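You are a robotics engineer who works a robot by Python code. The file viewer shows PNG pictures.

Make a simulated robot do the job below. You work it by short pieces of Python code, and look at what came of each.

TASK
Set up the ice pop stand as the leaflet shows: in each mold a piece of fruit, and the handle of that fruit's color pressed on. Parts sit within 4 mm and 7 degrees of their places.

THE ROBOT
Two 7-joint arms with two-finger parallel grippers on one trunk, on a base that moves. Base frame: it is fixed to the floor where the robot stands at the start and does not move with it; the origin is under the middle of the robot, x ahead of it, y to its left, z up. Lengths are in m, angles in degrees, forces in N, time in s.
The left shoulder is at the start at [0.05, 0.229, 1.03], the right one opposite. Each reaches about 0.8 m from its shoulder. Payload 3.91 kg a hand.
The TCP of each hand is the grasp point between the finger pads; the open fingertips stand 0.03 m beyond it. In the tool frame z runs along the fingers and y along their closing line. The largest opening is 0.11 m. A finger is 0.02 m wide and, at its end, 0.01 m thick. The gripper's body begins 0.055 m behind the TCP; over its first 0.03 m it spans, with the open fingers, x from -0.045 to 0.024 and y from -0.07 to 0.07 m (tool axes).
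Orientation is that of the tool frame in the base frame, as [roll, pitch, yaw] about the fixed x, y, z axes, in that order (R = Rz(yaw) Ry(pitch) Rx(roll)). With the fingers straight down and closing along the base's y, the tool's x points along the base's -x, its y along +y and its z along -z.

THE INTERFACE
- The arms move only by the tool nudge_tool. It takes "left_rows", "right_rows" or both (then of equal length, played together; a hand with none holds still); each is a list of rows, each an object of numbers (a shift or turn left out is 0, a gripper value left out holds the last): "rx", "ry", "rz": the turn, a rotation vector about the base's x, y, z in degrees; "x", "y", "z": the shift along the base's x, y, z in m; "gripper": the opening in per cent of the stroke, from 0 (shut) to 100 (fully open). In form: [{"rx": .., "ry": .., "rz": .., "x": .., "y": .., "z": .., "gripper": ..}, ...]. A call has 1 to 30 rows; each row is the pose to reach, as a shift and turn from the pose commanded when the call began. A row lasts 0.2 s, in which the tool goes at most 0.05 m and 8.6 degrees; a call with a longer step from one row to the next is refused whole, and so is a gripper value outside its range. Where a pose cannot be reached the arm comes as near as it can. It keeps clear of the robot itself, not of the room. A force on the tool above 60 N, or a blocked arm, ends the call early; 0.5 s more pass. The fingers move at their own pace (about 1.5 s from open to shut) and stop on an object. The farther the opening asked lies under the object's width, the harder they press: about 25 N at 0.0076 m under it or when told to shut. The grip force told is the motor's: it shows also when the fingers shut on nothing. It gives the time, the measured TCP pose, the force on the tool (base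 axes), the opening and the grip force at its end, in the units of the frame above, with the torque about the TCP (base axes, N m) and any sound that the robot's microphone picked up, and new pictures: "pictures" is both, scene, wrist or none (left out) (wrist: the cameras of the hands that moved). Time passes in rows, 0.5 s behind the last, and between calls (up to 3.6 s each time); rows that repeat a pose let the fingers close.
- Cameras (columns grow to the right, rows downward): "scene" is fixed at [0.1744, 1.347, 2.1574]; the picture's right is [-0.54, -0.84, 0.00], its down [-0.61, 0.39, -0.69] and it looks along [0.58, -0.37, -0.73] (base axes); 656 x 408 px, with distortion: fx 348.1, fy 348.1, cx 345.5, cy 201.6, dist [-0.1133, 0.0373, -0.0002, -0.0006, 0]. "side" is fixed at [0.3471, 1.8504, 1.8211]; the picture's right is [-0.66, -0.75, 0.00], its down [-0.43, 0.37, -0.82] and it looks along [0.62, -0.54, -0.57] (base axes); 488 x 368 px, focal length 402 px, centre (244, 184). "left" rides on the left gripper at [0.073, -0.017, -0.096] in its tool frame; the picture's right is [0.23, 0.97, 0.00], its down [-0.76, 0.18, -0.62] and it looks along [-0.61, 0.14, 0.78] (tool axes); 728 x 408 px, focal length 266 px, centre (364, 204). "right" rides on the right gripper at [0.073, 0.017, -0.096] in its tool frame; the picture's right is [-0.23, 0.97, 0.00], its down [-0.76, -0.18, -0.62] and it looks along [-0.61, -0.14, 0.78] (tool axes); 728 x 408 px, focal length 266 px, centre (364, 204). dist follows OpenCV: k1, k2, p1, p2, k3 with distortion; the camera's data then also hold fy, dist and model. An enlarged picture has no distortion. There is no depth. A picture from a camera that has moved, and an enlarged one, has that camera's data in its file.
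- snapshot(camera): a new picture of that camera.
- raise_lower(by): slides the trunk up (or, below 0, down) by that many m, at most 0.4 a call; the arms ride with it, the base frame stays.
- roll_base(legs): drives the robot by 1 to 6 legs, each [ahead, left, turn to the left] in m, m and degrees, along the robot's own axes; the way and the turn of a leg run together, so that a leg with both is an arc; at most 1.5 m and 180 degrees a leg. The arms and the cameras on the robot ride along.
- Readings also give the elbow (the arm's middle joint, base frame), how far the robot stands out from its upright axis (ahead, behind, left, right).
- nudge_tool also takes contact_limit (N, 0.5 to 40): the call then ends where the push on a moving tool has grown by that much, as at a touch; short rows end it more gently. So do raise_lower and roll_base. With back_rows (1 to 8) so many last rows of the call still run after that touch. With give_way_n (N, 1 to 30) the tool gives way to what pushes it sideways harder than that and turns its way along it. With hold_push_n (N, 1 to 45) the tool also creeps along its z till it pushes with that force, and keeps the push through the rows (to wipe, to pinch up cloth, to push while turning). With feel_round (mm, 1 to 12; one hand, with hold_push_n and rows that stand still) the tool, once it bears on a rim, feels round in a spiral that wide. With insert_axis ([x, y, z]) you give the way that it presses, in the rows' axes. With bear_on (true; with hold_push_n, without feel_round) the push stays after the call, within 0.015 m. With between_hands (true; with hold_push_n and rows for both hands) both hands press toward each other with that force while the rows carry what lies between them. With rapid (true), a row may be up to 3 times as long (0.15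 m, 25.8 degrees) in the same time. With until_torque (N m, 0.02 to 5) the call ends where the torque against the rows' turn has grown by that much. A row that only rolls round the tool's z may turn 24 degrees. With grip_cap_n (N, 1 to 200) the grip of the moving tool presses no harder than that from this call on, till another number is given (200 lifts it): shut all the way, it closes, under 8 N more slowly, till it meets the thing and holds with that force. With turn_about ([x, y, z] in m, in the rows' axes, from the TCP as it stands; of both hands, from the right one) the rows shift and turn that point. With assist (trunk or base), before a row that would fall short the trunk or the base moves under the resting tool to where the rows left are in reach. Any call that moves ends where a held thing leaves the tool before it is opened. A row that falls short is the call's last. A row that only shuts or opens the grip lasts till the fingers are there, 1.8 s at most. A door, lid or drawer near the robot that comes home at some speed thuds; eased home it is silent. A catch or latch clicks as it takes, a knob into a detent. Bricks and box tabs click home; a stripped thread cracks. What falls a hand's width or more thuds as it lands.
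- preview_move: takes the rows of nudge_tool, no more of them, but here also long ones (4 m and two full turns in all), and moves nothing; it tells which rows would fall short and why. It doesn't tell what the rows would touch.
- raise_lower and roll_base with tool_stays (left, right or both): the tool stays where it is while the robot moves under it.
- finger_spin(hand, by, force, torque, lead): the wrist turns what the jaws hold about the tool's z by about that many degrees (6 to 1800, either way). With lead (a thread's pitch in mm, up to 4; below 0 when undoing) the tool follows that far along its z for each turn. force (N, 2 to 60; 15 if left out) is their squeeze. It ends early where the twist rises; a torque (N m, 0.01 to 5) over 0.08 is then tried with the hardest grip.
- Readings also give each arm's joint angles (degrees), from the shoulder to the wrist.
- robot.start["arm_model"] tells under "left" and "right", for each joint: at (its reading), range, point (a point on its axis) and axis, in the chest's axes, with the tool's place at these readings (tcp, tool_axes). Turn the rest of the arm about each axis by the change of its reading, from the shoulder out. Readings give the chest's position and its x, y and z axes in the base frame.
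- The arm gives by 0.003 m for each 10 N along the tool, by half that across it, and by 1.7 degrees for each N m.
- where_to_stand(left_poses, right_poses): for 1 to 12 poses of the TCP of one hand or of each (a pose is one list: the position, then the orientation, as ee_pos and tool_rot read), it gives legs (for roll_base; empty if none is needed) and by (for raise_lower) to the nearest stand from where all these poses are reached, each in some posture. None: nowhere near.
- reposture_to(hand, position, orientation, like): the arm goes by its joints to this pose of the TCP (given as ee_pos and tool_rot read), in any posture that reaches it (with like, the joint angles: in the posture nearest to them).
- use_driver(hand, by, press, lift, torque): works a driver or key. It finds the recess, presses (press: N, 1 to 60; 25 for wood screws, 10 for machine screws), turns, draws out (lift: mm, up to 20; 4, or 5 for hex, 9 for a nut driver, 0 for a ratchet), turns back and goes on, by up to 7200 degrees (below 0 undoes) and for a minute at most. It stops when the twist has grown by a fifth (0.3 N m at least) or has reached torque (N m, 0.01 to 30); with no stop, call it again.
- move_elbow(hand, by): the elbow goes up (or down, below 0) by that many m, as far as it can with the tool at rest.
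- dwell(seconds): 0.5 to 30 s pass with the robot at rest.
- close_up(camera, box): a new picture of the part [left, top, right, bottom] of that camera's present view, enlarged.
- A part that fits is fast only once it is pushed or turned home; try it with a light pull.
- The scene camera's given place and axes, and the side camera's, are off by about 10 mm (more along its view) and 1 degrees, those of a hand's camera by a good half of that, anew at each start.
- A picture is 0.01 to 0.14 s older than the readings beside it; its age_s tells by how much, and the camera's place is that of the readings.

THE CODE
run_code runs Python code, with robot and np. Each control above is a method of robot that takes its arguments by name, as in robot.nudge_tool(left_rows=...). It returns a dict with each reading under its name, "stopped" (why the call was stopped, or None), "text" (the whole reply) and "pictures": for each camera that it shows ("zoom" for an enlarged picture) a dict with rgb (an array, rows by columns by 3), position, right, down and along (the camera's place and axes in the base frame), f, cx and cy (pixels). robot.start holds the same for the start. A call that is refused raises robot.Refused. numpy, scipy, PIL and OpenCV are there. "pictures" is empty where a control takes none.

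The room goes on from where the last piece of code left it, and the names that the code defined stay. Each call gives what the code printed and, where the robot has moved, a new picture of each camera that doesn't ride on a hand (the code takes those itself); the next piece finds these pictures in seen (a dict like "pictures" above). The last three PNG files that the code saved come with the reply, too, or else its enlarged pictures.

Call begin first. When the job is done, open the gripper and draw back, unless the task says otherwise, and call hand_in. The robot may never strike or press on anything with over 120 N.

Request:
begin()

```text
The code runs in /workdir/runs/start0.
clock: 0.0
left_ee_pos: [0.3104, 0.4797, 0.9899]
left_tool_rot: [179.9, 0.0, 180.0]
left_ft_force: [-0.5, -0.1, -0.4]
left_ft_torque: [-0.01, 0.02, 0.01]
left_finger_gap: 0.11
left_grasp_force: 0.1
left_joint angles: [27.8, 112.7, -16.1, 108.2, 113.2, -95.9, 10.8]
left_elbow: [0.012, 0.5157, 1.1399]
right_ee_pos: [0.5333, -0.2761, 1.0103]
right_tool_rot: [180.0, 0.0, 180.0]
right_ft_force: [-0.5, -0.3, 0.0]
right_ft_torque: [0.0, -0.02, -0.01]
right_finger_gap: 0.1099
right_grasp_force: 0.2
right_joint angles: [98.5, 39.5, -71.1, 72.9, 89.3, -115.2, 34.3]
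right_elbow: [0.2961, -0.41, 1.0762]
trunk travel left (down, up): [-0.25, 0.253]
robot x, y, heading: [-0.0003, -0.0021, -0.1]
stands out: [0.581, 0.295, 0.581, 0.481]
chest position: [0.0002, 0.0001, 1.0294]
chest axes: [[1.0, 0.0, 0.0], [0.0, 1.0, 0.0], [0.0, 0.0, 1.0]]
at 0 s; pictures: scene, side
```

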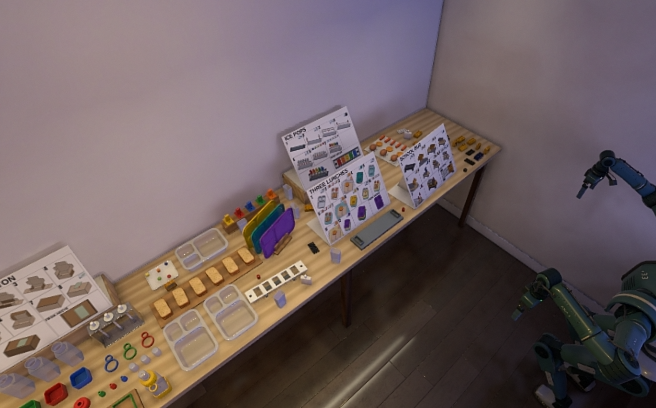

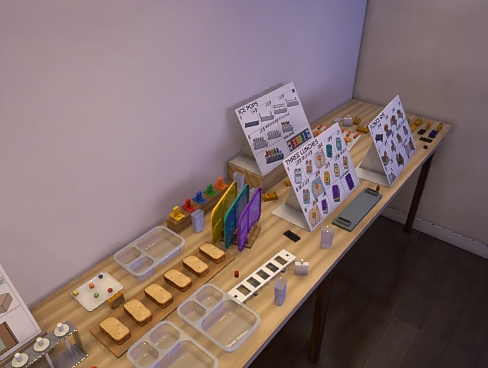

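```python
from PIL import Image
import json
def save(p,name):
    Image.fromarray(p['rgb']).save(name)
r=robot.close_up(camera='side',box=[225,75,325,180]); save(r['pictures']['zoom'],'a.png')
print(r['text'])
r=robot.close_up(camera='side',box=[205,210,345,320]); save(r['pictures']['zoom'],'b.png')
r=robot.close_up(camera='side',box=[140,160,260,250]); save(r['pictures']['zoom'],'c.png')
print(robot.start.keys())
print(robot.start['arm_model'])
```

```text
3.50 times; it has an f, cx and cy of its own
dict_keys(['stopped', 'text', 'clock', 'left_ee_pos', 'left_tool_rot', 'left_ft_force', 'left_ft_torque', 'left_finger_gap', 'left_grasp_force', 'left_joint angles', 'left_elbow', 'right_ee_pos', 'right_tool_rot', 'right_ft_force', 'right_ft_torque', 'right_finger_gap', 'right_grasp_force', 'right_joint angles', 'right_elbow', 'trunk travel left (down, up)', 'robot x, y, heading', 'stands out', 'chest position', 'chest axes', 'pictures', 'arm_model'])
{'left': {'at': [27.83, 112.7, -16.13, 108.23, 113.23, -95.93, 10.84], 'range': [[-66.0, 170.0], [-23.0, 147.0], [-147.0, 147.0], [2.0, 144.0], [-164.0, 164.0], [-115.0, 115.0], [-172.0, 172.0]], 'point': [[0.05, 0.1646, 0.0], [0.05, 0.229, 0.0], [0.0333, 0.3148, 0.0317], [0.0136, 0.5171, 0.1102], [0.11, 0.5174, 0.1281], [0.3093, 0.4793, 0.1493], [0.3093, 0.4794, 0.0943]], 'axis': [[0.0, -1.0, 0.0], [0.8844, 0.0, 0.4668], [0.1801, -0.9226, -0.3412], [0.168, 0.3707, -0.9134], [-0.9769, 0.1868, -0.1039], [-0.1877, -0.9822, -0.0012], [-0.0008, -0.0011, 1.0]], 'slides': [False, False, False, False, False, False, False], 'tcp': [0.3094, 0.4795, -0.0407], 'tool_axes': [[-1.0, -0.0004, -0.0008], [-0.0004, 1.0, 0.0011], [0.0008, 0.0011, -1.0]]}, 'right': {'at': [98.54, 39.53, -71.1, 72.85, 89.28, -115.17, 34.27], 'range': [[-66.0, 170.0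], [-23.0, 147.0], [-147.0, 147.0], [2.0, 144.0], [-164.0, 164.0], [-115.0, 115.0], [-172.0, 172.0]], 'point': [[0.05, -0.1646, 0.0], [0.05, -0.229, 0.0], [0.1209, -0.2882, 0.0106], [0.2974, -0.4117, 0.0437], [0.3806, -0.3793, 0.0843], [0.5331, -0.2753, 0.171], [0.5331, -0.2753, 0.116]], 'axis': [[0.0, -1.0, 0.0], [0.1484, 0.0, -0.9889], [0.7627, -0.6365, 0.1145], [-0.3443, -0.2498, 0.905], [0.748, 0.5096, 0.4252], [0.5631, -0.8264, 0.0], [-0.0001, 0.0, -1.0]], 'slides': [False, False, False, False, False, False, False], 'tcp': [0.5331, -0.2753, -0.019], 'tool_axes': [[-1.0, 0.0, 0.0001], [0.0, 1.0, 0.0], [-0.0001, 0.0, -1.0]]}}
at 0 s; pictures: a.png, b.png, c.png
```

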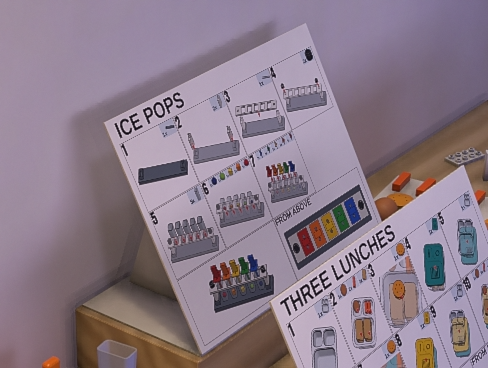

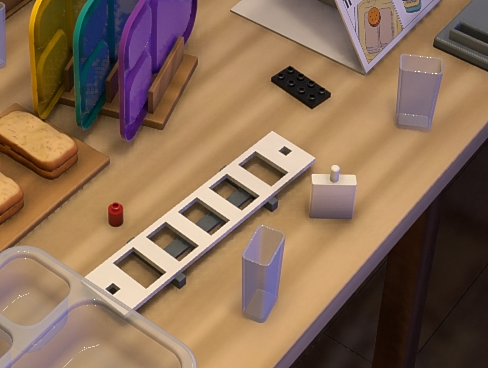

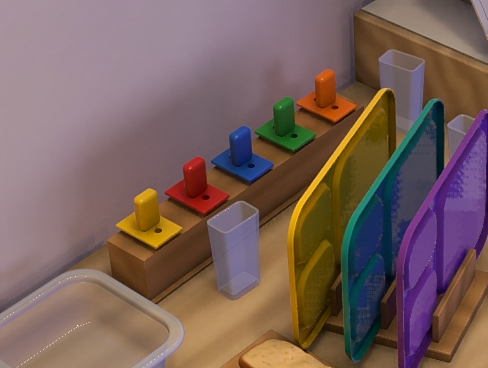

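```python
r=robot.close_up(camera='side',box=[230,80,310,140]); save(r['pictures']['zoom'],'a.png')
r=robot.close_up(camera='side',box=[50,240,170,330]); save(r['pictures']['zoom'],'b.png')
r=robot.close_up(camera='side',box=[290,160,410,260]); save(r['pictures']['zoom'],'c.png')
for k,v in robot.start['pictures'].items(): print(k,{a:b for a,b in v.items() if a!='rgb'})
```

```text
scene {'position': array([0.1744, 1.347 , 2.1574]), 'right': array([-0.5366, -0.8438,  0.    ]), 'down': array([-0.6139,  0.3904, -0.6861]), 'along': array([ 0.5789, -0.3682, -0.7275]), 'f': 348.1, 'cx': 345.5, 'cy': 201.6, 'fy': 348.1, 'dist': array([-0.1133,  0.0373, -0.0002, -0.0006,  0.    ]), 'model': 'radial', 'age_s': 0.074}
right {'position': array([ 0.4603, -0.2575,  1.1075]), 'right': array([0.2274, 0.9738, 0.    ]), 'down': array([ 0.7618, -0.1778,  0.6229]), 'along': array([ 0.6066, -0.1416, -0.7823]), 'f': 266.0, 'cx': 364.0, 'cy': 204.0, 'age_s': 0.035}
left {'position': array([0.236 , 0.4615, 1.0857]), 'right': array([-2.298e-01,  9.733e-01, -4.000e-04]), 'down': array([0.7603, 0.1797, 0.6242]), 'along': array([ 0.6076,  0.1431, -0.7813]), 'f': 266.0, 'cx': 364.0, 'cy': 204.0, 'age_s': 0.045}
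side {'position': array([0.3471, 1.8504, 1.8211]), 'right': array([-0.6582, -0.7528,  0.    ]), 'down': array([-0.4255,  0.372 , -0.825 ]), 'along': array([ 0.6211, -0.543 , -0.5652]), 'f': 401.9, 'cx': 244.0, 'cy': 184.0, 'age_s': 0.069}
at 0 s; pictures: a.png, b.png, c.png
```

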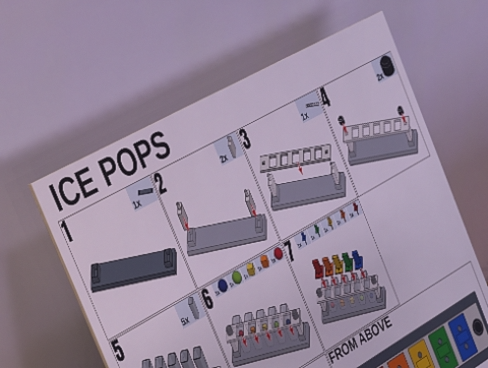

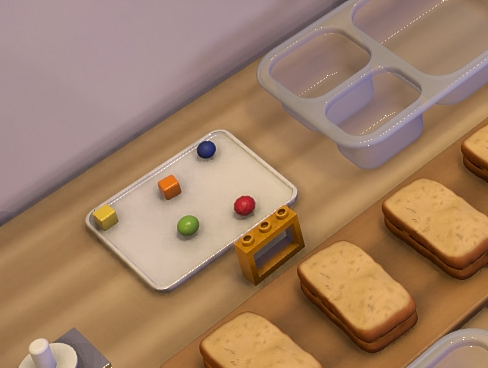

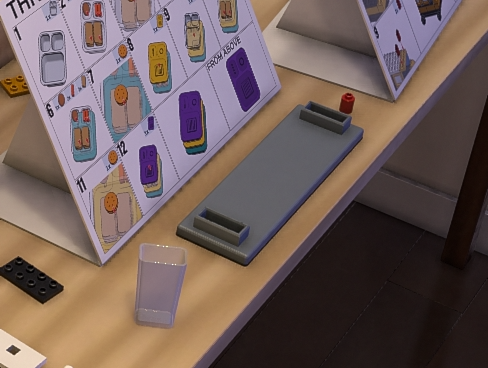

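```python
r=robot.close_up(camera='scene',box=[270,100,400,190]); save(r['pictures']['zoom'],'a.png')
r=robot.close_up(camera='scene',box=[200,170,420,320]); save(r['pictures']['zoom'],'b.png')
r=robot.close_up(camera='scene',box=[340,100,510,230]); save(r['pictures']['zoom'],'c.png')
```

```text
at 0 s; pictures: a.png, b.png, c.png
```

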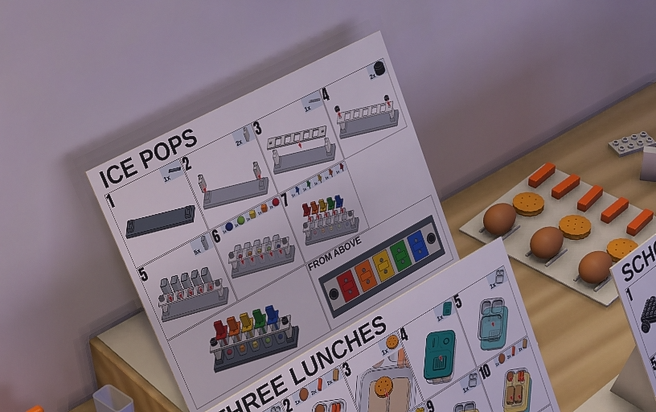

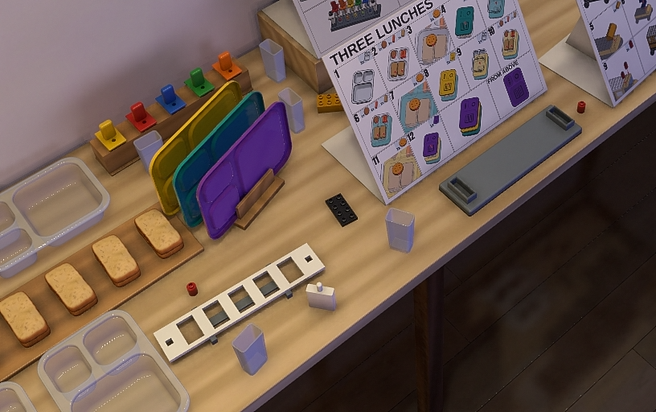

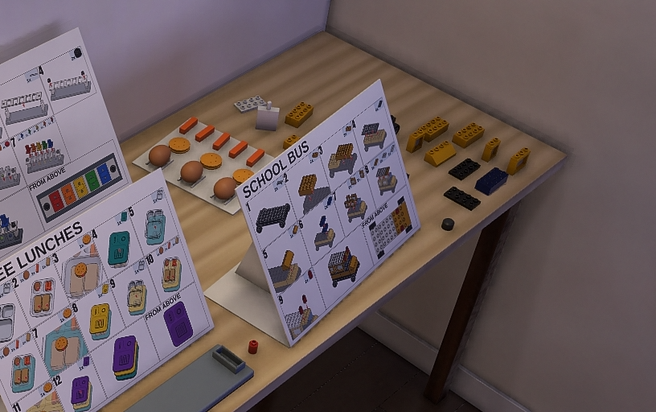

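```python
import cv2
from scipy.spatial.transform import Rotation as Rot
def ray(p,u,v):
    x=(u-p['cx'])/p['f']; y=(v-p['cy'])/p.get('fy',p['f'])
    if 'dist' in p and p['dist'] is not None and np.any(p['dist']):
        K=np.array([[p['f'],0,p['cx']],[0,p.get('fy',p['f']),p['cy']],[0,0,1]])
        x,y=cv2.undistortPoints(np.array([[[u,v]]],float),K,np.array(p['dist'],float))[0,0]
    d=np.array(p['along'])+x*np.array(p['right'])+y*np.array(p['down'])
    return np.array(p['position'],float),d/np.linalg.norm(d)
def onz(p,u,v,z):
    o,d=ray(p,u,v); return o+d*(z-o[2])/d[2]
def tri(obs):
    A=np.zeros((3,3));b=np.zeros(3);L=[]
    for p,u,v in obs:
        o,d=ray(p,u,v);M=np.eye(3)-np.outer(d,d);A+=M;b+=M@o;L.append((o,M))
    X=np.linalg.solve(A,b)
    return X,[float(np.linalg.norm(M@(X-o))) for o,M in L]
def proj(p,X):
    d=np.array(X)-p['position'];z=d@p['along']
    return np.array([p['cx']+p['f']*(d@p['right'])/z,p['cy']+p['f']*(d@p['down'])/z])
np.set_printoptions(precision=4,suppress=True,linewidth=150)
S=robot.start['pictures']['scene'];D=robot.start['pictures']['side']
for n,a,b in [('baseplate corner',(360.5,249.5),(350.5,231.5)),('black2x4',(314,247),(291.5,236.5)),('post',(307,280),(302,268)),('fruit red',(171,276),(110,290.5)),('red cyl',(403.5,209),(377.5,188))]:
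    print(n,tri([(S,*a),(D,*b)]))
r=robot.close_up(camera='scene',box=[0,230,220,408]); save(r['pictures']['zoom'],'a.png')
r=robot.close_up(camera='side',box=[320,90,460,190]); save(r['pictures']['zoom'],'b.png')
r=robot.close_up(camera='scene',box=[430,120,510,180]); save(r['pictures']['zoom'],'c.png')
```

```text
baseplate corner (array([0.9624, 0.7619, 0.7872]), [0.002634032534236666, 0.0026340325342368793])
black2x4 (array([1.1082, 0.9375, 0.767 ]), [0.0022701498330929956, 0.002270149833093221])
post (array([0.9431, 1.0628, 0.8068]), [0.004379712152103245, 0.0043797121521032])
fruit red (array([1.3149, 1.5917, 0.7732]), [0.003922265507096655, 0.003922265507096558])
red cyl (array([1.0685, 0.4112, 0.7732]), [0.0052145235963401565, 0.005214523596340199])
at 0 s; pictures: a.png, b.png, c.png
```

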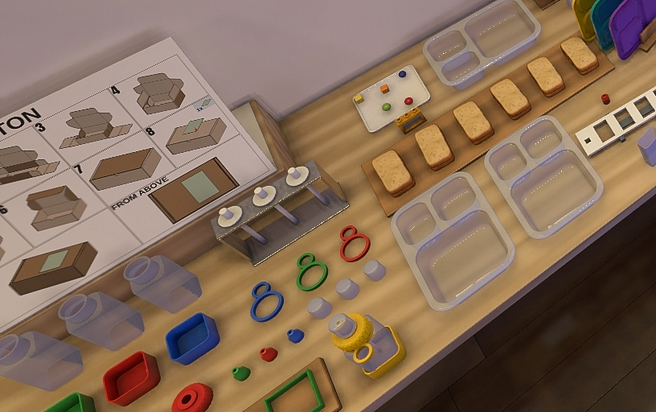

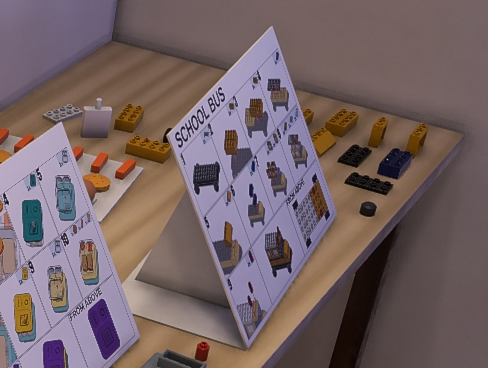

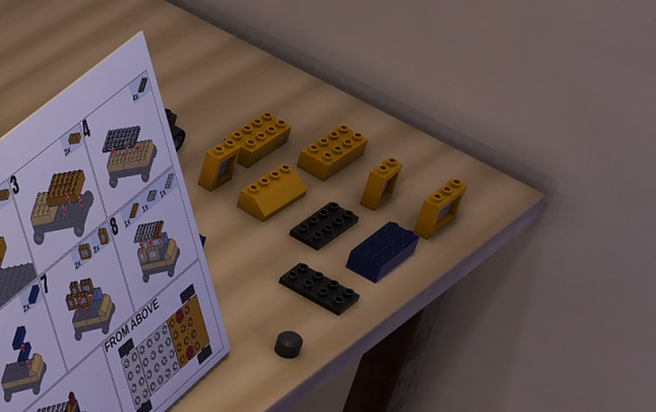

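```python
for n,a in [('front edge',(170,403)),('fe',(346,275)),('fe',(420,214)),('corner',(501,149)),('back corner',(426,108)),('back',(230,222)),('back',(130,280))]:
    print(n,onz(S,*a,0.76))
def topview(p,z,x0,x1,y0,y1,res=0.002):
    # image: up = +x, left=+y
    xs=np.arange(x1,x0,-res);ys=np.arange(y1,y0,-res)
    X,Y=np.meshgrid(xs,ys,indexing='ij')
    P=np.stack([X,Y,np.full_like(X,z)],-1)-p['position']
    zz=P@p['along'];a=P@p['right']/zz;b=P@p['down']/zz
    if 'dist' in p and p['dist'] is not None:
        k1,k2,p1,p2,k3=p['dist'];r2=a*a+b*b;f=1+k1*r2+k2*r2*r2
        a,b=a*f+2*p1*a*b+p2*(r2+2*a*a),b*f+p1*(r2+2*b*b)+2*p2*a*b
    u=(p['cx']+p['f']*a).astype(np.float32);v=(p['cy']+p.get('fy',p['f'])*b).astype(np.float32)
    u[zz<=0]=-1
    return cv2.remap(p['rgb'],u,v,cv2.INTER_CUBIC)
im=topview(S,0.76,0.6,1.9,-0.5,2.3,0.002)
Image.fromarray(im).save('a.png')
```

```text
front edge [0.7687 1.74   0.76  ]
fe [0.8916 0.888  0.76  ]
fe [0.9945 0.3514 0.76  ]
corner [ 1.1374 -0.4872  0.76  ]
back corner [ 1.7788 -0.3926  0.76  ]
back [1.489  1.2349 0.76  ]
back [1.4027 1.772  0.76  ]
at 0 s; pictures: a.png
```

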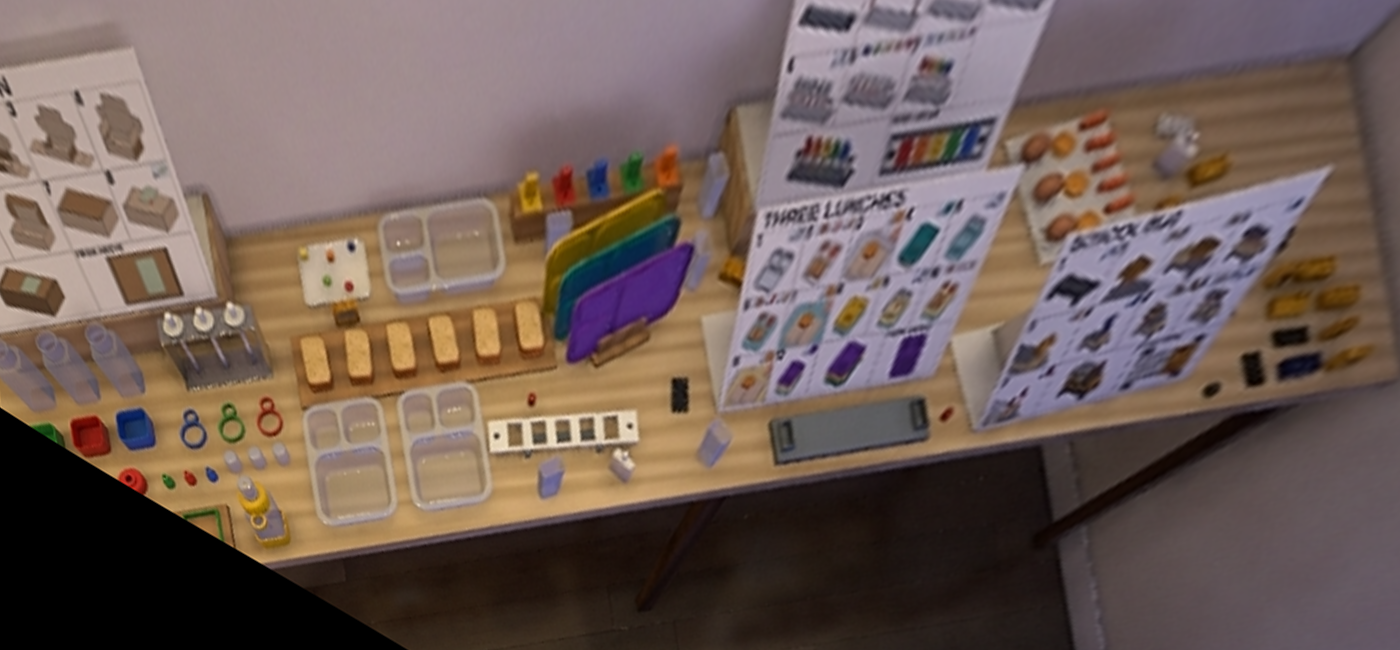

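```python
import time
r=robot.close_up(camera='scene',box=[456,240,656,408]); save(r['pictures']['zoom'],'a.png')
save(robot.start['pictures']['left'],'b.png');save(robot.start['pictures']['right'],'c.png')
```

```text
at 0 s; pictures: a.png, b.png, c.png
```

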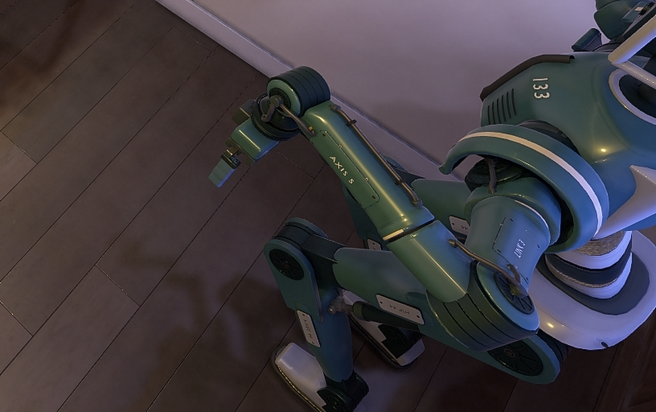

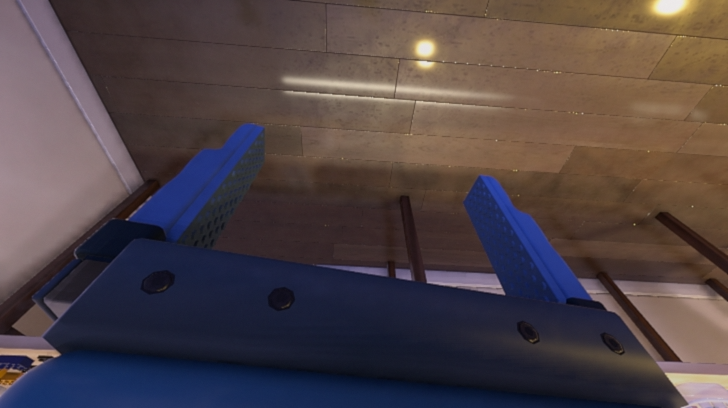

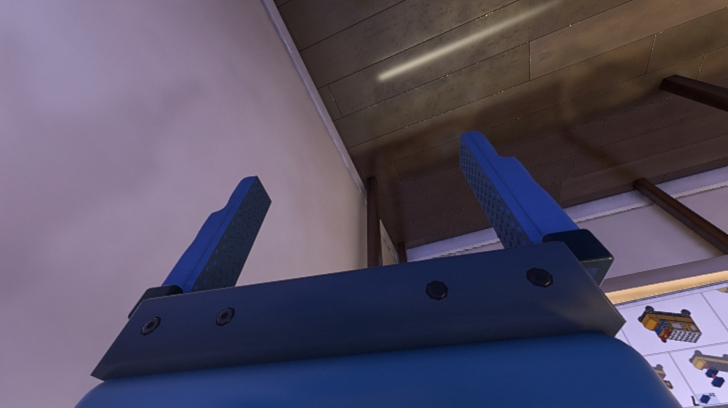

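```python
TH=np.radians(9.4)
def Rz(a): 
    a=np.radians(a); return np.array([[np.cos(a),-np.sin(a),0],[np.sin(a),np.cos(a),0],[0,0,1]])
def Ry(a): return Rot.from_euler('y',a,degrees=True).as_matrix()
def Rx(a): return Rot.from_euler('x',a,degrees=True).as_matrix()
RT=Rz(9.4)
def T2B(p): return RT@np.array(p,float)
def B2T(p): return RT.T@np.array(p,float)
def rpy2R(r): return Rot.from_euler('xyz',r,degrees=True).as_matrix()
def R2rpy(R): return list(Rot.from_matrix(R).as_euler('xyz',degrees=True))
ST=dict(robot.start)
def upd(r):
    for k,v in r.items():
        if k not in('pictures',): ST[k]=v
    if r.get('stopped'): print('STOPPED:',r['stopped'])
    return r
def pose(h): return np.array(ST[h+'_ee_pos'],float),rpy2R(ST[h+'_tool_rot'])
for n,a,b in [('yellow handle',(227,217.5),(176,208)),('orange handle',(270.5,190.5),(219.5,179)),('post2',(409.5,134),(348,122)),('cap1',(456.5,158.5),(425.7,147))]:
    X,e=tri([(S,*a),(D,*b)]);print(n,X,B2T(X),e)
r=upd(robot.raise_lower(by=0.2));print(r['text'])
for tilt in (0,20,40,60,90):
    R=RT@Ry(-tilt)@rpy2R([180,0,180])
    q=robot.where_to_stand(left_poses=[list(T2B([1.62,0.9,0.85]))+R2rpy(R)])
    print(tilt,q['text'])
```

```text
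yellow handle [1.4217 1.2484 0.8789] [1.6065 0.9994 0.8789] [0.006510924555910825, 0.00651092455591089]
orange handle [1.495  0.983  0.8598] [1.6355 0.7256 0.8598] [0.004373258958102045, 0.004373258958101844]
post2 [ 1.5899 -0.0685  0.7623] [ 1.5574 -0.3272  0.7623] [0.0038208886507888236, 0.003820888650789153]
cap1 [ 1.133  -0.0649  0.8223] [ 1.1072 -0.2491  0.8223] [0.03649406162386398, 0.03649406162386399]
clock: 3.0
left_ee_pos: [0.31, 0.4794, 1.189]
left_tool_rot: [-180.0, 0.1, 180.0]
left_ft_force: [0.9, 0.9, -0.6]
left_ft_torque: [0.01, 0.01, -0.01]
left_finger_gap: 0.11
left_grasp_force: 0.0
left_joint angles: [27.8, 112.7, -16.1, 108.2, 113.3, -95.9, 10.8]
left_elbow: [0.0126, 0.5172, 1.341]
right_ee_pos: [0.5325, -0.2756, 1.21]
right_tool_rot: [180.0, 0.0, 180.0]
right_ft_force: [0.0, -0.5, -0.7]
right_ft_torque: [0.03, 0.0, 0.03]
right_finger_gap: 0.1099
right_grasp_force: 0.1
right_joint angles: [98.8, 39.6, -71.5, 72.9, 89.5, -115.0, 34.3]
right_elbow: [0.2997, -0.4132, 1.2742]
trunk travel left (down, up): [-0.45, 0.053]
robot x, y, heading: [-0.0003, -0.0021, -0.1]
stands out: [0.581, 0.295, 0.581, 0.481]
chest position: [-0.0001, 0.0009, 1.2299]
chest axes: [[1.0, 0.0, -0.0001], [0.0, 1.0, 0.0], [0.0001, 0.0, 1.0]]
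0 legs: [[0.675, 1.05, 0.0], [0.0, 0.0, -60.0]]
by: -0.2
20 legs: [[0.675, 1.05, 0.0], [0.0, 0.0, -60.0]]
by: -0.2
40 legs: [[0.675, 1.05, 0.0], [0.0, 0.0, -60.0]]
by: -0.1
60 legs: [[0.675, 1.05, 0.0], [0.0, 0.0, -30.0]]
by: -0.2
solution.py:74: UserWarning: Gimbal lock detected. Setting third angle to zero since it is not possible to uniquely determine all angles.
90 legs: [[0.675, 1.05, 0.0], [0.0, 0.0, -30.0]]
by: -0.2
at 3 s; pictures: scene, side
```

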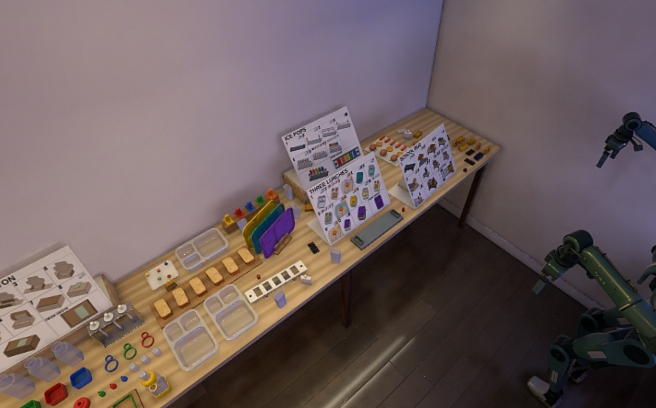

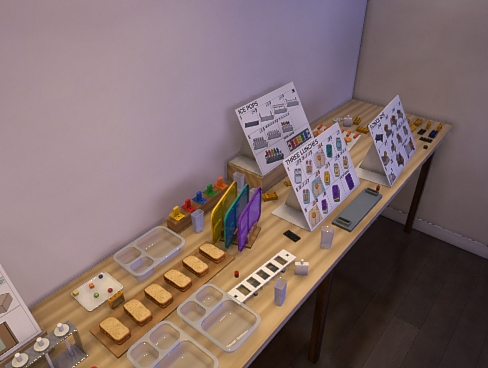

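```python
import warnings; warnings.filterwarnings('ignore')
from scipy.spatial.transform import Slerp
from scipy.optimize import least_squares
DOWN=rpy2R([180,0,180])
def mkrows(h,wps,step=0.03,astep=6.0,grip=None,hold=0,start=None):
    p0,R0=pose(h) if start is None else start
    rows=[];pp,Rp=p0,R0
    for p,R in wps:
        p=pp if p is None else np.array(p,float); R=Rp if R is None else R
        ang=np.degrees(Rot.from_matrix(R@Rp.T).magnitude())
        n=max(1,int(np.ceil(max(np.linalg.norm(p-pp)/step,ang/astep))))
        rv=Rot.from_matrix(R@Rp.T).as_rotvec()
        for i in range(1,n+1):
            pi=pp+(p-pp)*i/n; Ri=Rot.from_rotvec(rv*i/n).as_matrix()@Rp
            d=pi-p0; w=np.degrees(Rot.from_matrix(Ri@R0.T).as_rotvec())
            row=dict(x=float(d[0]),y=float(d[1]),z=float(d[2]),rx=float(w[0]),ry=float(w[1]),rz=float(w[2]))
            if grip is not None: row['gripper']=float(grip)
            rows.append(row)
        pp,Rp=p,R
    rows+= [dict(rows[-1]) for _ in range(hold)]
    return rows
def brief(h):
    p,R=pose(h)
    print(h,'T',B2T(p),'rpyT',np.round(R2rpy(RT.T@R),1),'F',ST[h+'_ft_force'],'gap',ST[h+'_finger_gap'],'gf',ST[h+'_grasp_force'],'q',ST[h+'_joint angles'],'elbT',B2T(ST[h+'_elbow']))
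def move(h,p=None,R=None,step=0.03,astep=6.0,grip=None,hold=0,via=(),quiet=False,**kw):
    wps=list(via)+[(p,R)]
    p0,R0=pose(h)
    if p is None: p=p0
    if R is None: R=R0
    wps[-1]=(p,R)
    rows=mkrows(h,wps,step,astep,grip,hold)
    while len(rows)>30:
        if via: raise Exception('too many rows')
        r=upd(robot.nudge_tool(**{h+'_rows':rows[:30]},**kw))
        if r['stopped']: brief(h); return r
        rows=mkrows(h,wps,step,astep,grip,hold)
    r=upd(robot.nudge_tool(**{h+'_rows':rows},**kw))
    pe,Re=pose(h)
    e=np.linalg.norm(pe-p);ea=np.degrees(Rot.from_matrix(Re@R.T).magnitude())
    if not quiet or e>0.003 or ea>1.5:
        brief(h);print('   err mm %.1f deg %.1f'%(e*1000,ea))
    for l in r['text'].split('\n'):
        if any(w in l for w in('sound','short','thud','click','left the')): print('  >>',l)
    return r
def prev(h,p,R,via=()):
    rows=mkrows(h,list(via)+[(p,R)],0.06,12)
    if len(rows)>30: rows=mkrows(h,list(via)+[(p,R)],0.15,25)
    return robot.preview_move(**{h+'_rows':rows})['text']
AM=robot.start['arm_model']
def fk(h,q,full=False):
    m=AM[h];R=np.eye(3);t=np.zeros(3);pts=[]
    for i in range(7):
        a=np.array(m['axis'][i]);a=a/np.linalg.norm(a);c=np.array(m['point'][i])
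        pts.append(R@c+t)
        Ri=Rot.from_rotvec(a*np.radians(q[i]-m['at'][i])).as_matrix()
        t=t+R@(c-Ri@c);R=R@Ri
    p=R@np.array(m['tcp'])+t;Rt=R@np.array(m['tool_axes']).T
    return (p,Rt,np.array(pts)) if full else (p,Rt)
for h in('left','right'):
    print(fk(h,ST[h+'_joint angles']),pose(h)[0]-ST['chest position'])
print(prev('left',[0.35,0.3,1.2],DOWN));print(prev('right',[0.35,-0.3,1.2],DOWN))
```

```text
(array([ 0.3095,  0.4793, -0.0406]), array([[-1.    ,  0.0001,  0.0012],
       [ 0.0001,  1.    , -0.0002],
       [-0.0012, -0.0002, -1.    ]])) [ 0.3101  0.4785 -0.0409]
(array([ 0.533 , -0.2753, -0.0187]), array([[-1.    ,  0.0001,  0.0007],
       [ 0.0001,  1.    , -0.0009],
       [-0.0007, -0.0009, -1.    ]])) [ 0.5326 -0.2765 -0.0199]
every row is in reach
every row is in reach
at 3 s; pictures: scene, side
```

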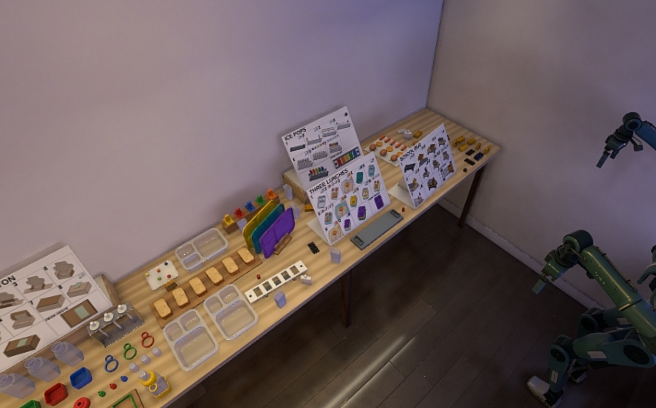

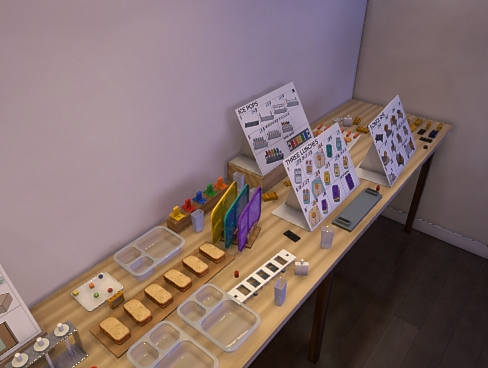

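```python
move('left',[0.35,0.35,1.1],DOWN);move('right',[0.35,-0.35,1.1],DOWN)
def base():
    x,y,hd=ST['robot x, y, heading'];return np.array([x,y,0.]),hd
def baseT():
    b,hd=base();return B2T(b)[:2],hd-9.4
def drive(u,v,hd=0,**kw):
    # straight-ish leg to T-frame (u,v), heading relative to table normal; translation and turn in separate legs
    b,h0=base();d=Rz(h0).T@(T2B([u,v,0])-b)
    legs=[]
    n=int(np.ceil(np.linalg.norm(d)/1.4))
    if np.linalg.norm(d)>0.004: legs+=[[float(d[0]/n),float(d[1]/n),0.]]*n
    dh=hd+9.4-h0
    if abs(dh)>0.4: legs.append([0.,0.,float(dh)])
    if not legs: return
    r=upd(robot.roll_base(legs=legs,**kw));print('baseT',baseT(),'stands',ST['stands out'],'chest z',ST['chest position'][2])
    for l in r['text'].split('\n'):
        if any(w in l for w in('sound','bump','thud','left the')): print('  >>',l)
    return r
r=drive(0.45,0.55,0);print(r['text'])
r=robot.close_up(camera='scene',box=[400,130,656,408]); save(r['pictures']['zoom'],'a.png')
```

```text
left T [0.4026 0.2877 1.1004] rpyT [179.9   0.  170.6] F [1.1, 0.4, 0.4] gap 0.11 gf 0.1 q [-14.0, 115.8, 13.5, 122.5, 110.4, -75.4, 36.1] elbT [0.1833 0.4787 1.3573]
   err mm 0.6 deg 0.1
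right T [ 0.2867 -0.4023  1.1014] rpyT [180.    0.1 170.6] F [0.0, 0.0, 0.5] gap 0.1099 gf 0.0 q [94.1, 81.6, -81.6, 122.7, 97.2, -100.0, 41.7] elbT [ 0.0235 -0.5459  1.2347]
   err mm 2.0 deg 0.1
baseT (array([0.4477, 0.5524]), 0.0) stands [0.397, 0.295, 0.58, 0.596] chest z 1.2288
clock: 13.5
left_ee_pos: [0.6427, 1.0211, 1.1009]
left_tool_rot: [179.9, 0.1, -170.8]
left_ft_force: [-0.7, 0.1, 0.5]
left_ft_torque: [-0.01, -0.02, 0.0]
left_finger_gap: 0.11
left_grasp_force: 0.1
left_joint angles: [-13.8, 115.7, 13.4, 122.4, 110.5, -75.5, 35.9]
left_elbow: [0.3728, 1.1371, 1.3585]
right_ee_pos: [0.7522, 0.328, 1.1023]
right_tool_rot: [-179.9, -0.1, -171.0]
right_ft_force: [0.4, 0.4, 0.1]
right_ft_torque: [0.01, 0.0, 0.0]
right_finger_gap: 0.1099
right_grasp_force: 0.1
right_joint angles: [94.1, 81.5, -81.6, 122.5, 97.3, -100.1, 41.7]
right_elbow: [0.5498, 0.1144, 1.2348]
trunk travel left (down, up): [-0.448, 0.055]
robot x, y, heading: [0.3515, 0.6181, 9.4]
stands out: [0.397, 0.295, 0.58, 0.596]
chest position: [0.3517, 0.6201, 1.2288]
chest axes: [[0.9875, 0.1575, 0.0], [-0.1575, 0.9875, 0.0002], [0.0, -0.0002, 1.0]]
at 14 s; pictures: scene, side, a.png
```

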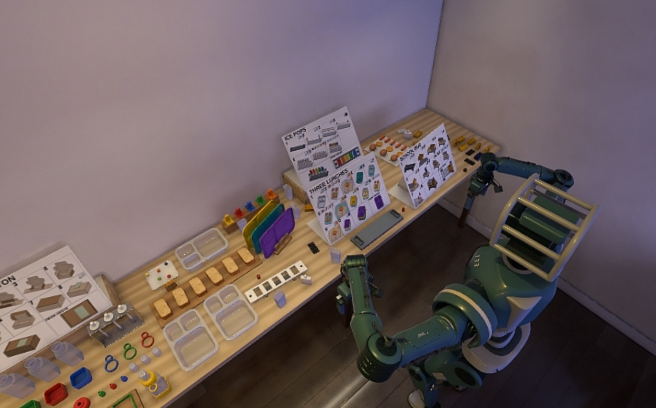

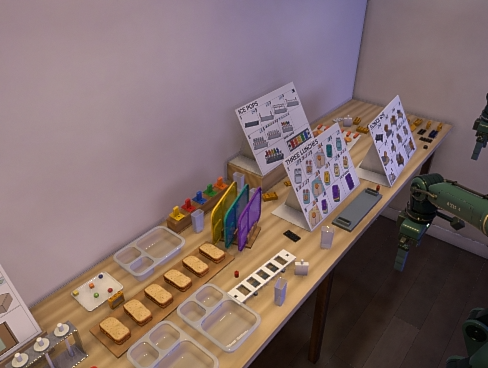

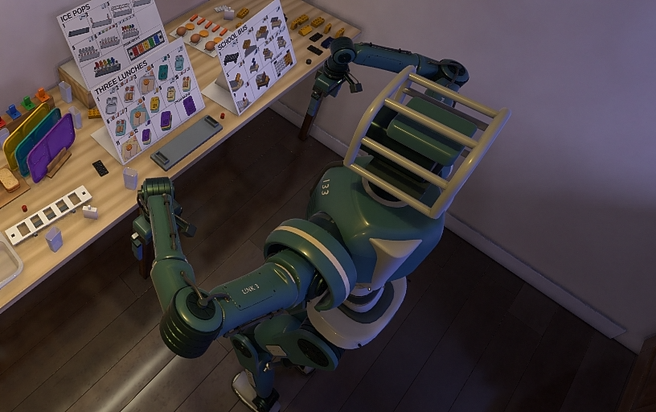

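```python
def RR(yaw=0,tilt=0,spin=0): return RT@Rz(yaw)@Ry(-tilt)@DOWN@Rz(spin)
def mv(h,pT=None,R=None,**kw): return move(h,None if pT is None else T2B(pT),R,**kw)
PICS={}
def shot(h,name=None,fn=None,box=None):
    r=robot.snapshot(camera=h) if box is None else robot.close_up(camera=h,box=[int(b) for b in box])
    p=r['pictures'][h if box is None else 'zoom'];p=dict(p)
    if h in('left','right'):
        p['hand']=h;p['tcp'],p['R']=pose(h)
    if name: PICS[name]=p
    if fn: save(p,fn)
    return p
drive(0.6,0.45,0)
print(prev('left',T2B([1.15,0.55,1.22]),RR(0,40)))
mv('left',[1.15,0.55,1.22],RR(0,40))
p=shot('left','L0','a.png')
```

```text
baseT (array([0.6027, 0.4511]), -0.3000000000000007) stands [0.4, 0.295, 0.578, 0.597] chest z 1.2282
left hand would fall short: row 6 (row 6: joint 1, 2 at its end (1 is at the shoulder); short by 0.009 m and 1.0 degrees; another posture of the arm reaches the last pose; with assist the robot looks for a place from which the rows are in reach)
left T [1.1429 0.5575 1.216 ] rpyT [179.9  38.9 179.8] F [0.9, 0.8, -0.5] gap 0.11 gf 0.1 q [-66.0, 146.8, 85.2, 102.2, 74.8, -80.3, 71.0] elbT [0.8999 0.8321 1.3352]
   err mm 11.1 deg 1.1
  >> left hand out of reach, approached as far as the arm can: row 12 (row 12: joint 1, 2 at its end (1 is at the shoulder); short by 0.011 m and 1.0 degrees)
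at 18 s; pictures: scene, side, a.png
```

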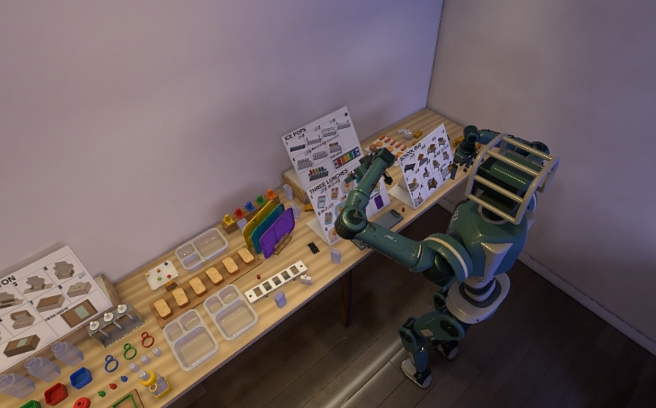

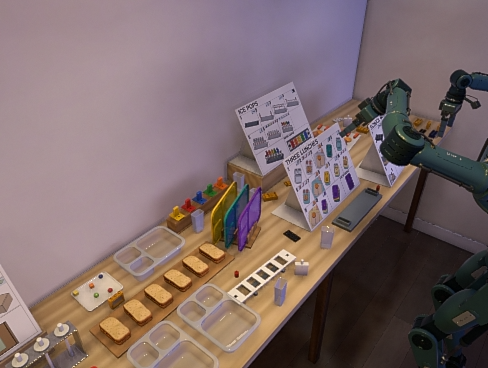

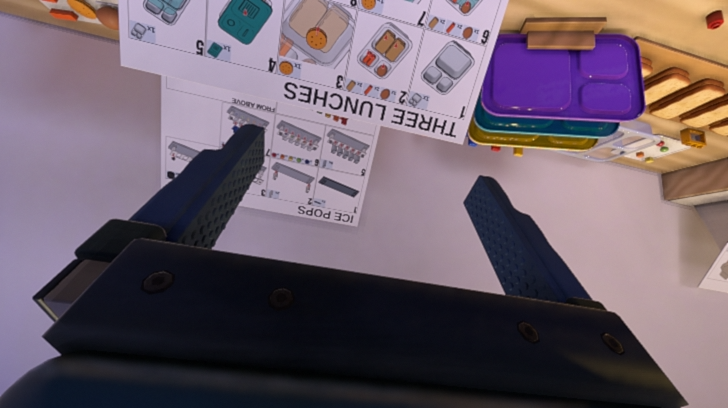

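```python
L0=PICS['L0']
for n,o in [('lunch TL',[(S,307.5,190.5),(D,283,163),(L0,463,145)]),('lunch TR',[(S,373,151.5),(D,338,123),(L0,121,66)]),('lunch BL',[(S,329,245.5),(D,311,230)]),
 ('ice TL',[(S,281.5,137),(D,235,110),(L0,358,226)]),('ice TR',[(S,346,106),(D,293,82)]),('bus TL',[(S,399,159.5),(D,368,126)]),('bus TR',[(S,443,123),(D,398,94.5)]),('bus BL',[(S,414,209),(D,390.5,186)]),('bus BR',[(S,455.5,172),(D,417,150)])]:
    X,e=tri(o);print(n,B2T(X),np.round(e,3))
def chest():
    return np.array(ST['chest position'],float),np.array(ST['chest axes'],float).T
def ik(h,p,R,ch=None,seeds=None,n=24,wref=None):
    cp,cR=chest() if ch is None else ch
    pc=cR.T@(np.array(p)-cp);Rc=cR.T@R
    rg=np.array(AM[h]['range']);mid=rg.mean(1);half=(rg[:,1]-rg[:,0])/2
    rs=np.random.RandomState(0);out=[]
    sd=list(seeds or [])+[mid+half*rs.uniform(-.8,.8,7) for _ in range(n)]
    for s in sd:
        def f(q):
            a,b=fk(h,q)
            return np.r_[(a-pc)*1000,Rot.from_matrix(b@Rc.T).as_rotvec()*200,((q-mid)/half)**3*0.5]
        s=np.clip(s,rg[:,0]+.5,rg[:,1]-.5)
        r=least_squares(f,s,bounds=(rg[:,0],rg[:,1]),max_nfev=60)
        e=np.linalg.norm(r.fun[:6])
        if e<1.5:
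            mar=np.min(np.minimum(r.x-rg[:,0],rg[:,1]-r.x))
            if all(np.abs(r.x-o[0]).max()>8 for o in out):
                out.append((r.x,mar,B2T(cp+cR@fk(h,r.x,True)[2][3])))
    out.sort(key=lambda o:-o[1]);return out
t=time.time()
for o in ik('left',T2B([1.1,0.55,1.28]),RR(0,30),n=12): print(np.round(o[0]),round(o[1]),o[2])
print(time.time()-t)
```

```text
lunch TL [1.3287 0.7031 1.0639] [0.011 0.011 0.009]
lunch TR [1.3386 0.2762 1.0564] [0.008 0.006 0.007]
lunch BL [1.1894 0.6959 0.7973] [0.004 0.004]
ice TL [1.6287 0.6195 1.1544] [0.008 0.009 0.006]
ice TR [1.6569 0.1642 1.1287] [0.001 0.001]
bus TL [1.2324 0.1896 1.0298] [0.009 0.009]
bus TR [ 1.2743 -0.24    1.0348] [0.004 0.004]
bus BL [1.0761 0.2003 0.7876] [0.005 0.005]
bus BR [ 1.1094 -0.2302  0.7735] [0.004 0.004]
[ 127.   30.  -97.   97.  -85.   86. -113.] 29 [0.8777 0.8173 1.3917]
[ 119.   30.  -86.   97.  -91.   93. -113.] 22 [0.8963 0.818  1.3619]
[118.  30. -85.  97.  89. -94.  67.] 21 [0.898  0.8177 1.3591]
0.6629977226257324
at 18 s; pictures: none, as the robot has not moved
```

```python
def repost(h,pT,R,like=None):
    kw=dict(hand=h,position=[float(a) for a in T2B(pT)],orientation=[float(a) for a in R2rpy(R)])
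    if like is not None: kw['like']=[float(a) for a in like]
    r=upd(robot.reposture_to(**kw));brief(h);return r
mv('left',[0.98,0.72,1.2],RR(0,30))
for o in ik('left',T2B([1.0,0.72,1.22]),RR(0,30),n=12): print(np.round(o[0]),round(o[1]),o[2])
for o in ik('right',T2B([1.0,0.18,1.22]),RR(0,30),n=12): print(np.round(o[0]),round(o[1]),o[2])
```

```text
left T [0.9794 0.7223 1.2024] rpyT [-179.9   30.1  179.9] F [0.8, 0.5, -0.4] gap 0.11 gf 0.1 q [-39.9, 106.4, 68.8, 134.6, 92.7, -84.7, 60.0] elbT [0.7288 0.9721 1.3056]
   err mm 3.4 deg 0.2
[  -9.  122.   32.  129.  -77.   66. -125.] 15 [0.6966 0.9364 1.3982]
[ 118.   71.  -86.  129.  -89.   92. -122.] 15 [0.7598 0.965  1.2878]
[117.  71. -85. 129.  91. -92.  58.] 15 [0.7608 0.9649 1.2865]
[  95.   68.  -60.  129.   87. -101.   58.] 14 [0.7831 0.9604 1.2513]
[109.  70. -76. 128.  89. -95.  58.] 16 [ 0.766  -0.0629  1.2747]
[116.  70. -84. 128.  90. -92.  58.] 16 [ 0.7588 -0.0637  1.2863]
[ 118.   70.  -87.  128.  -89.   92. -122.] 16 [ 0.757  -0.0638  1.2894]
[  -9.  123.   32.  128.  -76.   65. -125.] 16 [ 0.6931 -0.0325  1.4028]
[  93.   67.  -58.  128.   86. -101.   58.] 14 [ 0.7836 -0.0582  1.247 ]
at 20 s; pictures: scene, side
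```

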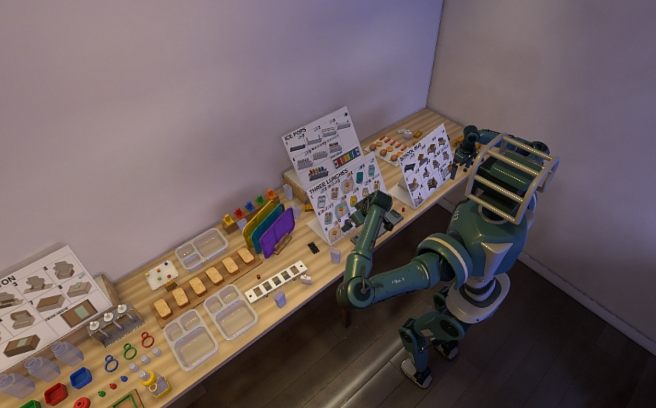

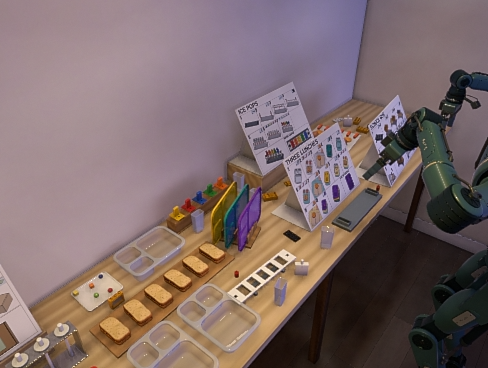

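```python
repost('left',[0.99,0.72,1.21],RR(0,30),[100,68,-65,129,87,-100,58])
def go(h,pT=None,R=None,via=(),**kw):
    p0,R0=pose(h);p=p0 if pT is None else T2B(pT);R=R0 if R is None else R
    via=[(T2B(a),b) for a,b in via]
    t=prev(h,p,R,via)
    if 'every row is in reach' not in t: print('PREVIEW:',t); raise Exception('not in reach')
    return move(h,p,R,via=via,**kw)
drive(0.68,0.3,0)
go('left',[1.24,0.46,1.26],RR(0,28))
p=shot('left','L1','a.png')
```

```text
left T [0.9906 0.721  1.2105] rpyT [-179.8   29.7 -180. ] F [-0.1, 0.3, 0.3] gap 0.11 gf 0.0 q [89.7, 70.5, -57.4, 132.9, 85.5, -99.4, 59.5] elbT [0.7716 0.9645 1.248 ]
baseT (array([0.678 , 0.3022]), -0.3000000000000007) stands [0.411, 0.295, 0.582, 0.597] chest z 1.2409
left T [1.2395 0.4605 1.2594] rpyT [179.8  28.  180. ] F [-0.2, 0.3, 1.3] gap 0.11 gf 0.0 q [97.1, 32.3, -66.0, 89.0, 71.6, -101.8, 51.4] elbT [1.0021 0.6786 1.2867]
   err mm 1.0 deg 0.2
at 29 s; pictures: scene, side, a.png
```

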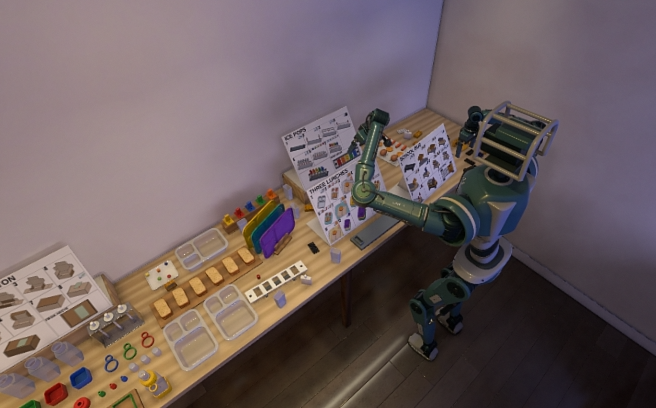

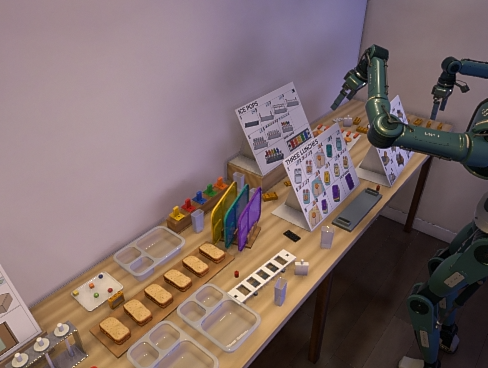

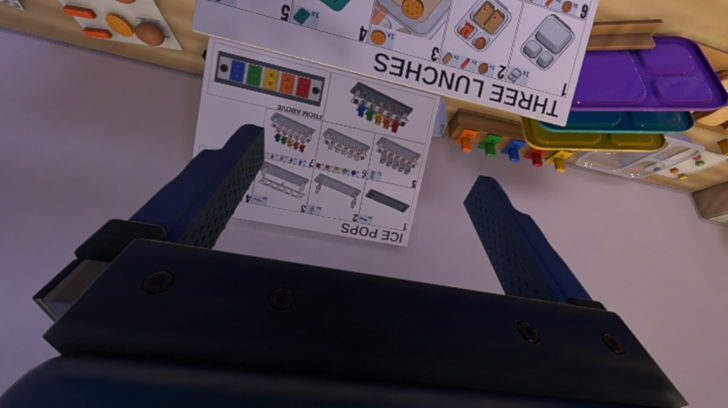

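```python
go('left',[1.33,0.40,1.25],RR(0,30))
p=shot('left','L2','a.png')
```

```text
left T [1.3272 0.3993 1.251 ] rpyT [-179.7   30.1 -179.7] F [0.5, 0.1, -0.7] gap 0.11 gf 0.0 q [98.2, 14.7, -69.0, 61.0, 64.2, -92.2, 42.3] elbT [1.0315 0.585  1.2949]
   err mm 3.0 deg 0.3
at 31 s; pictures: scene, side, a.png
```

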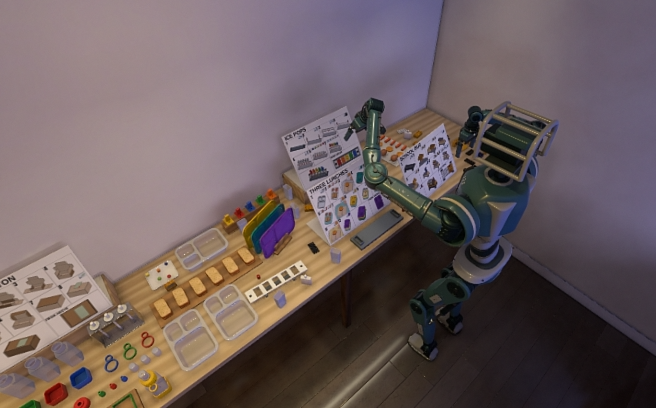

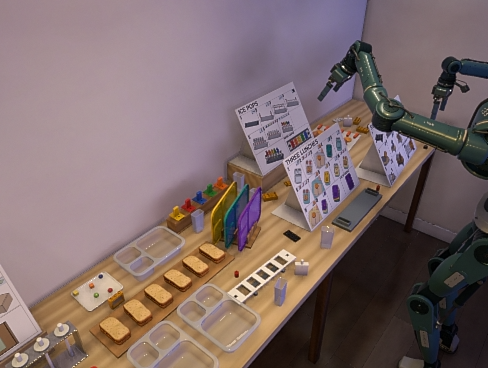

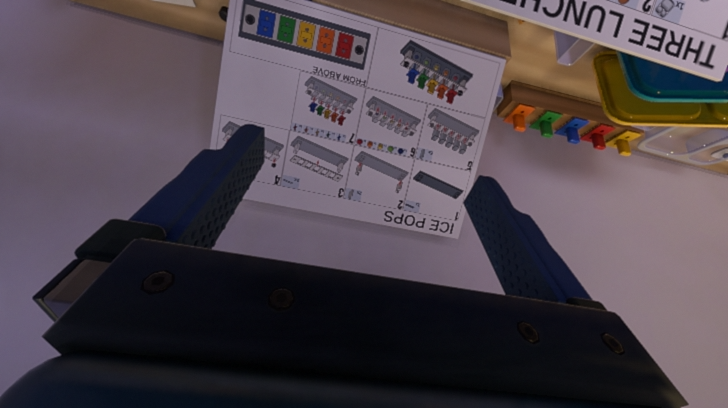

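```python
def zshot(h,box,fn,rot=True,scale=1.5,gain=1.0,name=None):
    p=shot(h,name,None,box);im=p['rgb']
    if gain!=1: im=np.clip(im.astype(float)*gain,0,255).astype(np.uint8)
    if rot: im=im[::-1,::-1]
    im=cv2.resize(im,None,fx=scale,fy=scale,interpolation=cv2.INTER_CUBIC)
    Image.fromarray(im).save(fn);return p
p=zshot('left',[228,0,385,88],'a.png',gain=1.4)
print({a:b for a,b in p.items() if a!='rgb'},p['rgb'].shape)
zshot('left',[375,35,500,108],'b.png',gain=1.4)
zshot('left',[340,140,475,215],'c.png',gain=1.4);
```

```text
{'position': array([1.1379, 0.5774, 1.2985]), 'right': array([-0.3529,  0.9281, -0.1191]), 'down': array([0.3105, 0.2362, 0.9208]), 'along': array([ 0.8826,  0.288 , -0.3715]), 'f': 1233.3, 'cx': 630.6, 'cy': 945.8, 'age_s': 0.022, 'hand': 'left', 'tcp': array([1.2442, 0.6107, 1.251 ]), 'R': array([[-0.8528, -0.1659,  0.4952],
       [-0.1458,  0.9861,  0.0793],
       [-0.5015, -0.0045, -0.8651]])} (408, 728, 3)
at 31 s; pictures: a.png, b.png, c.png
```

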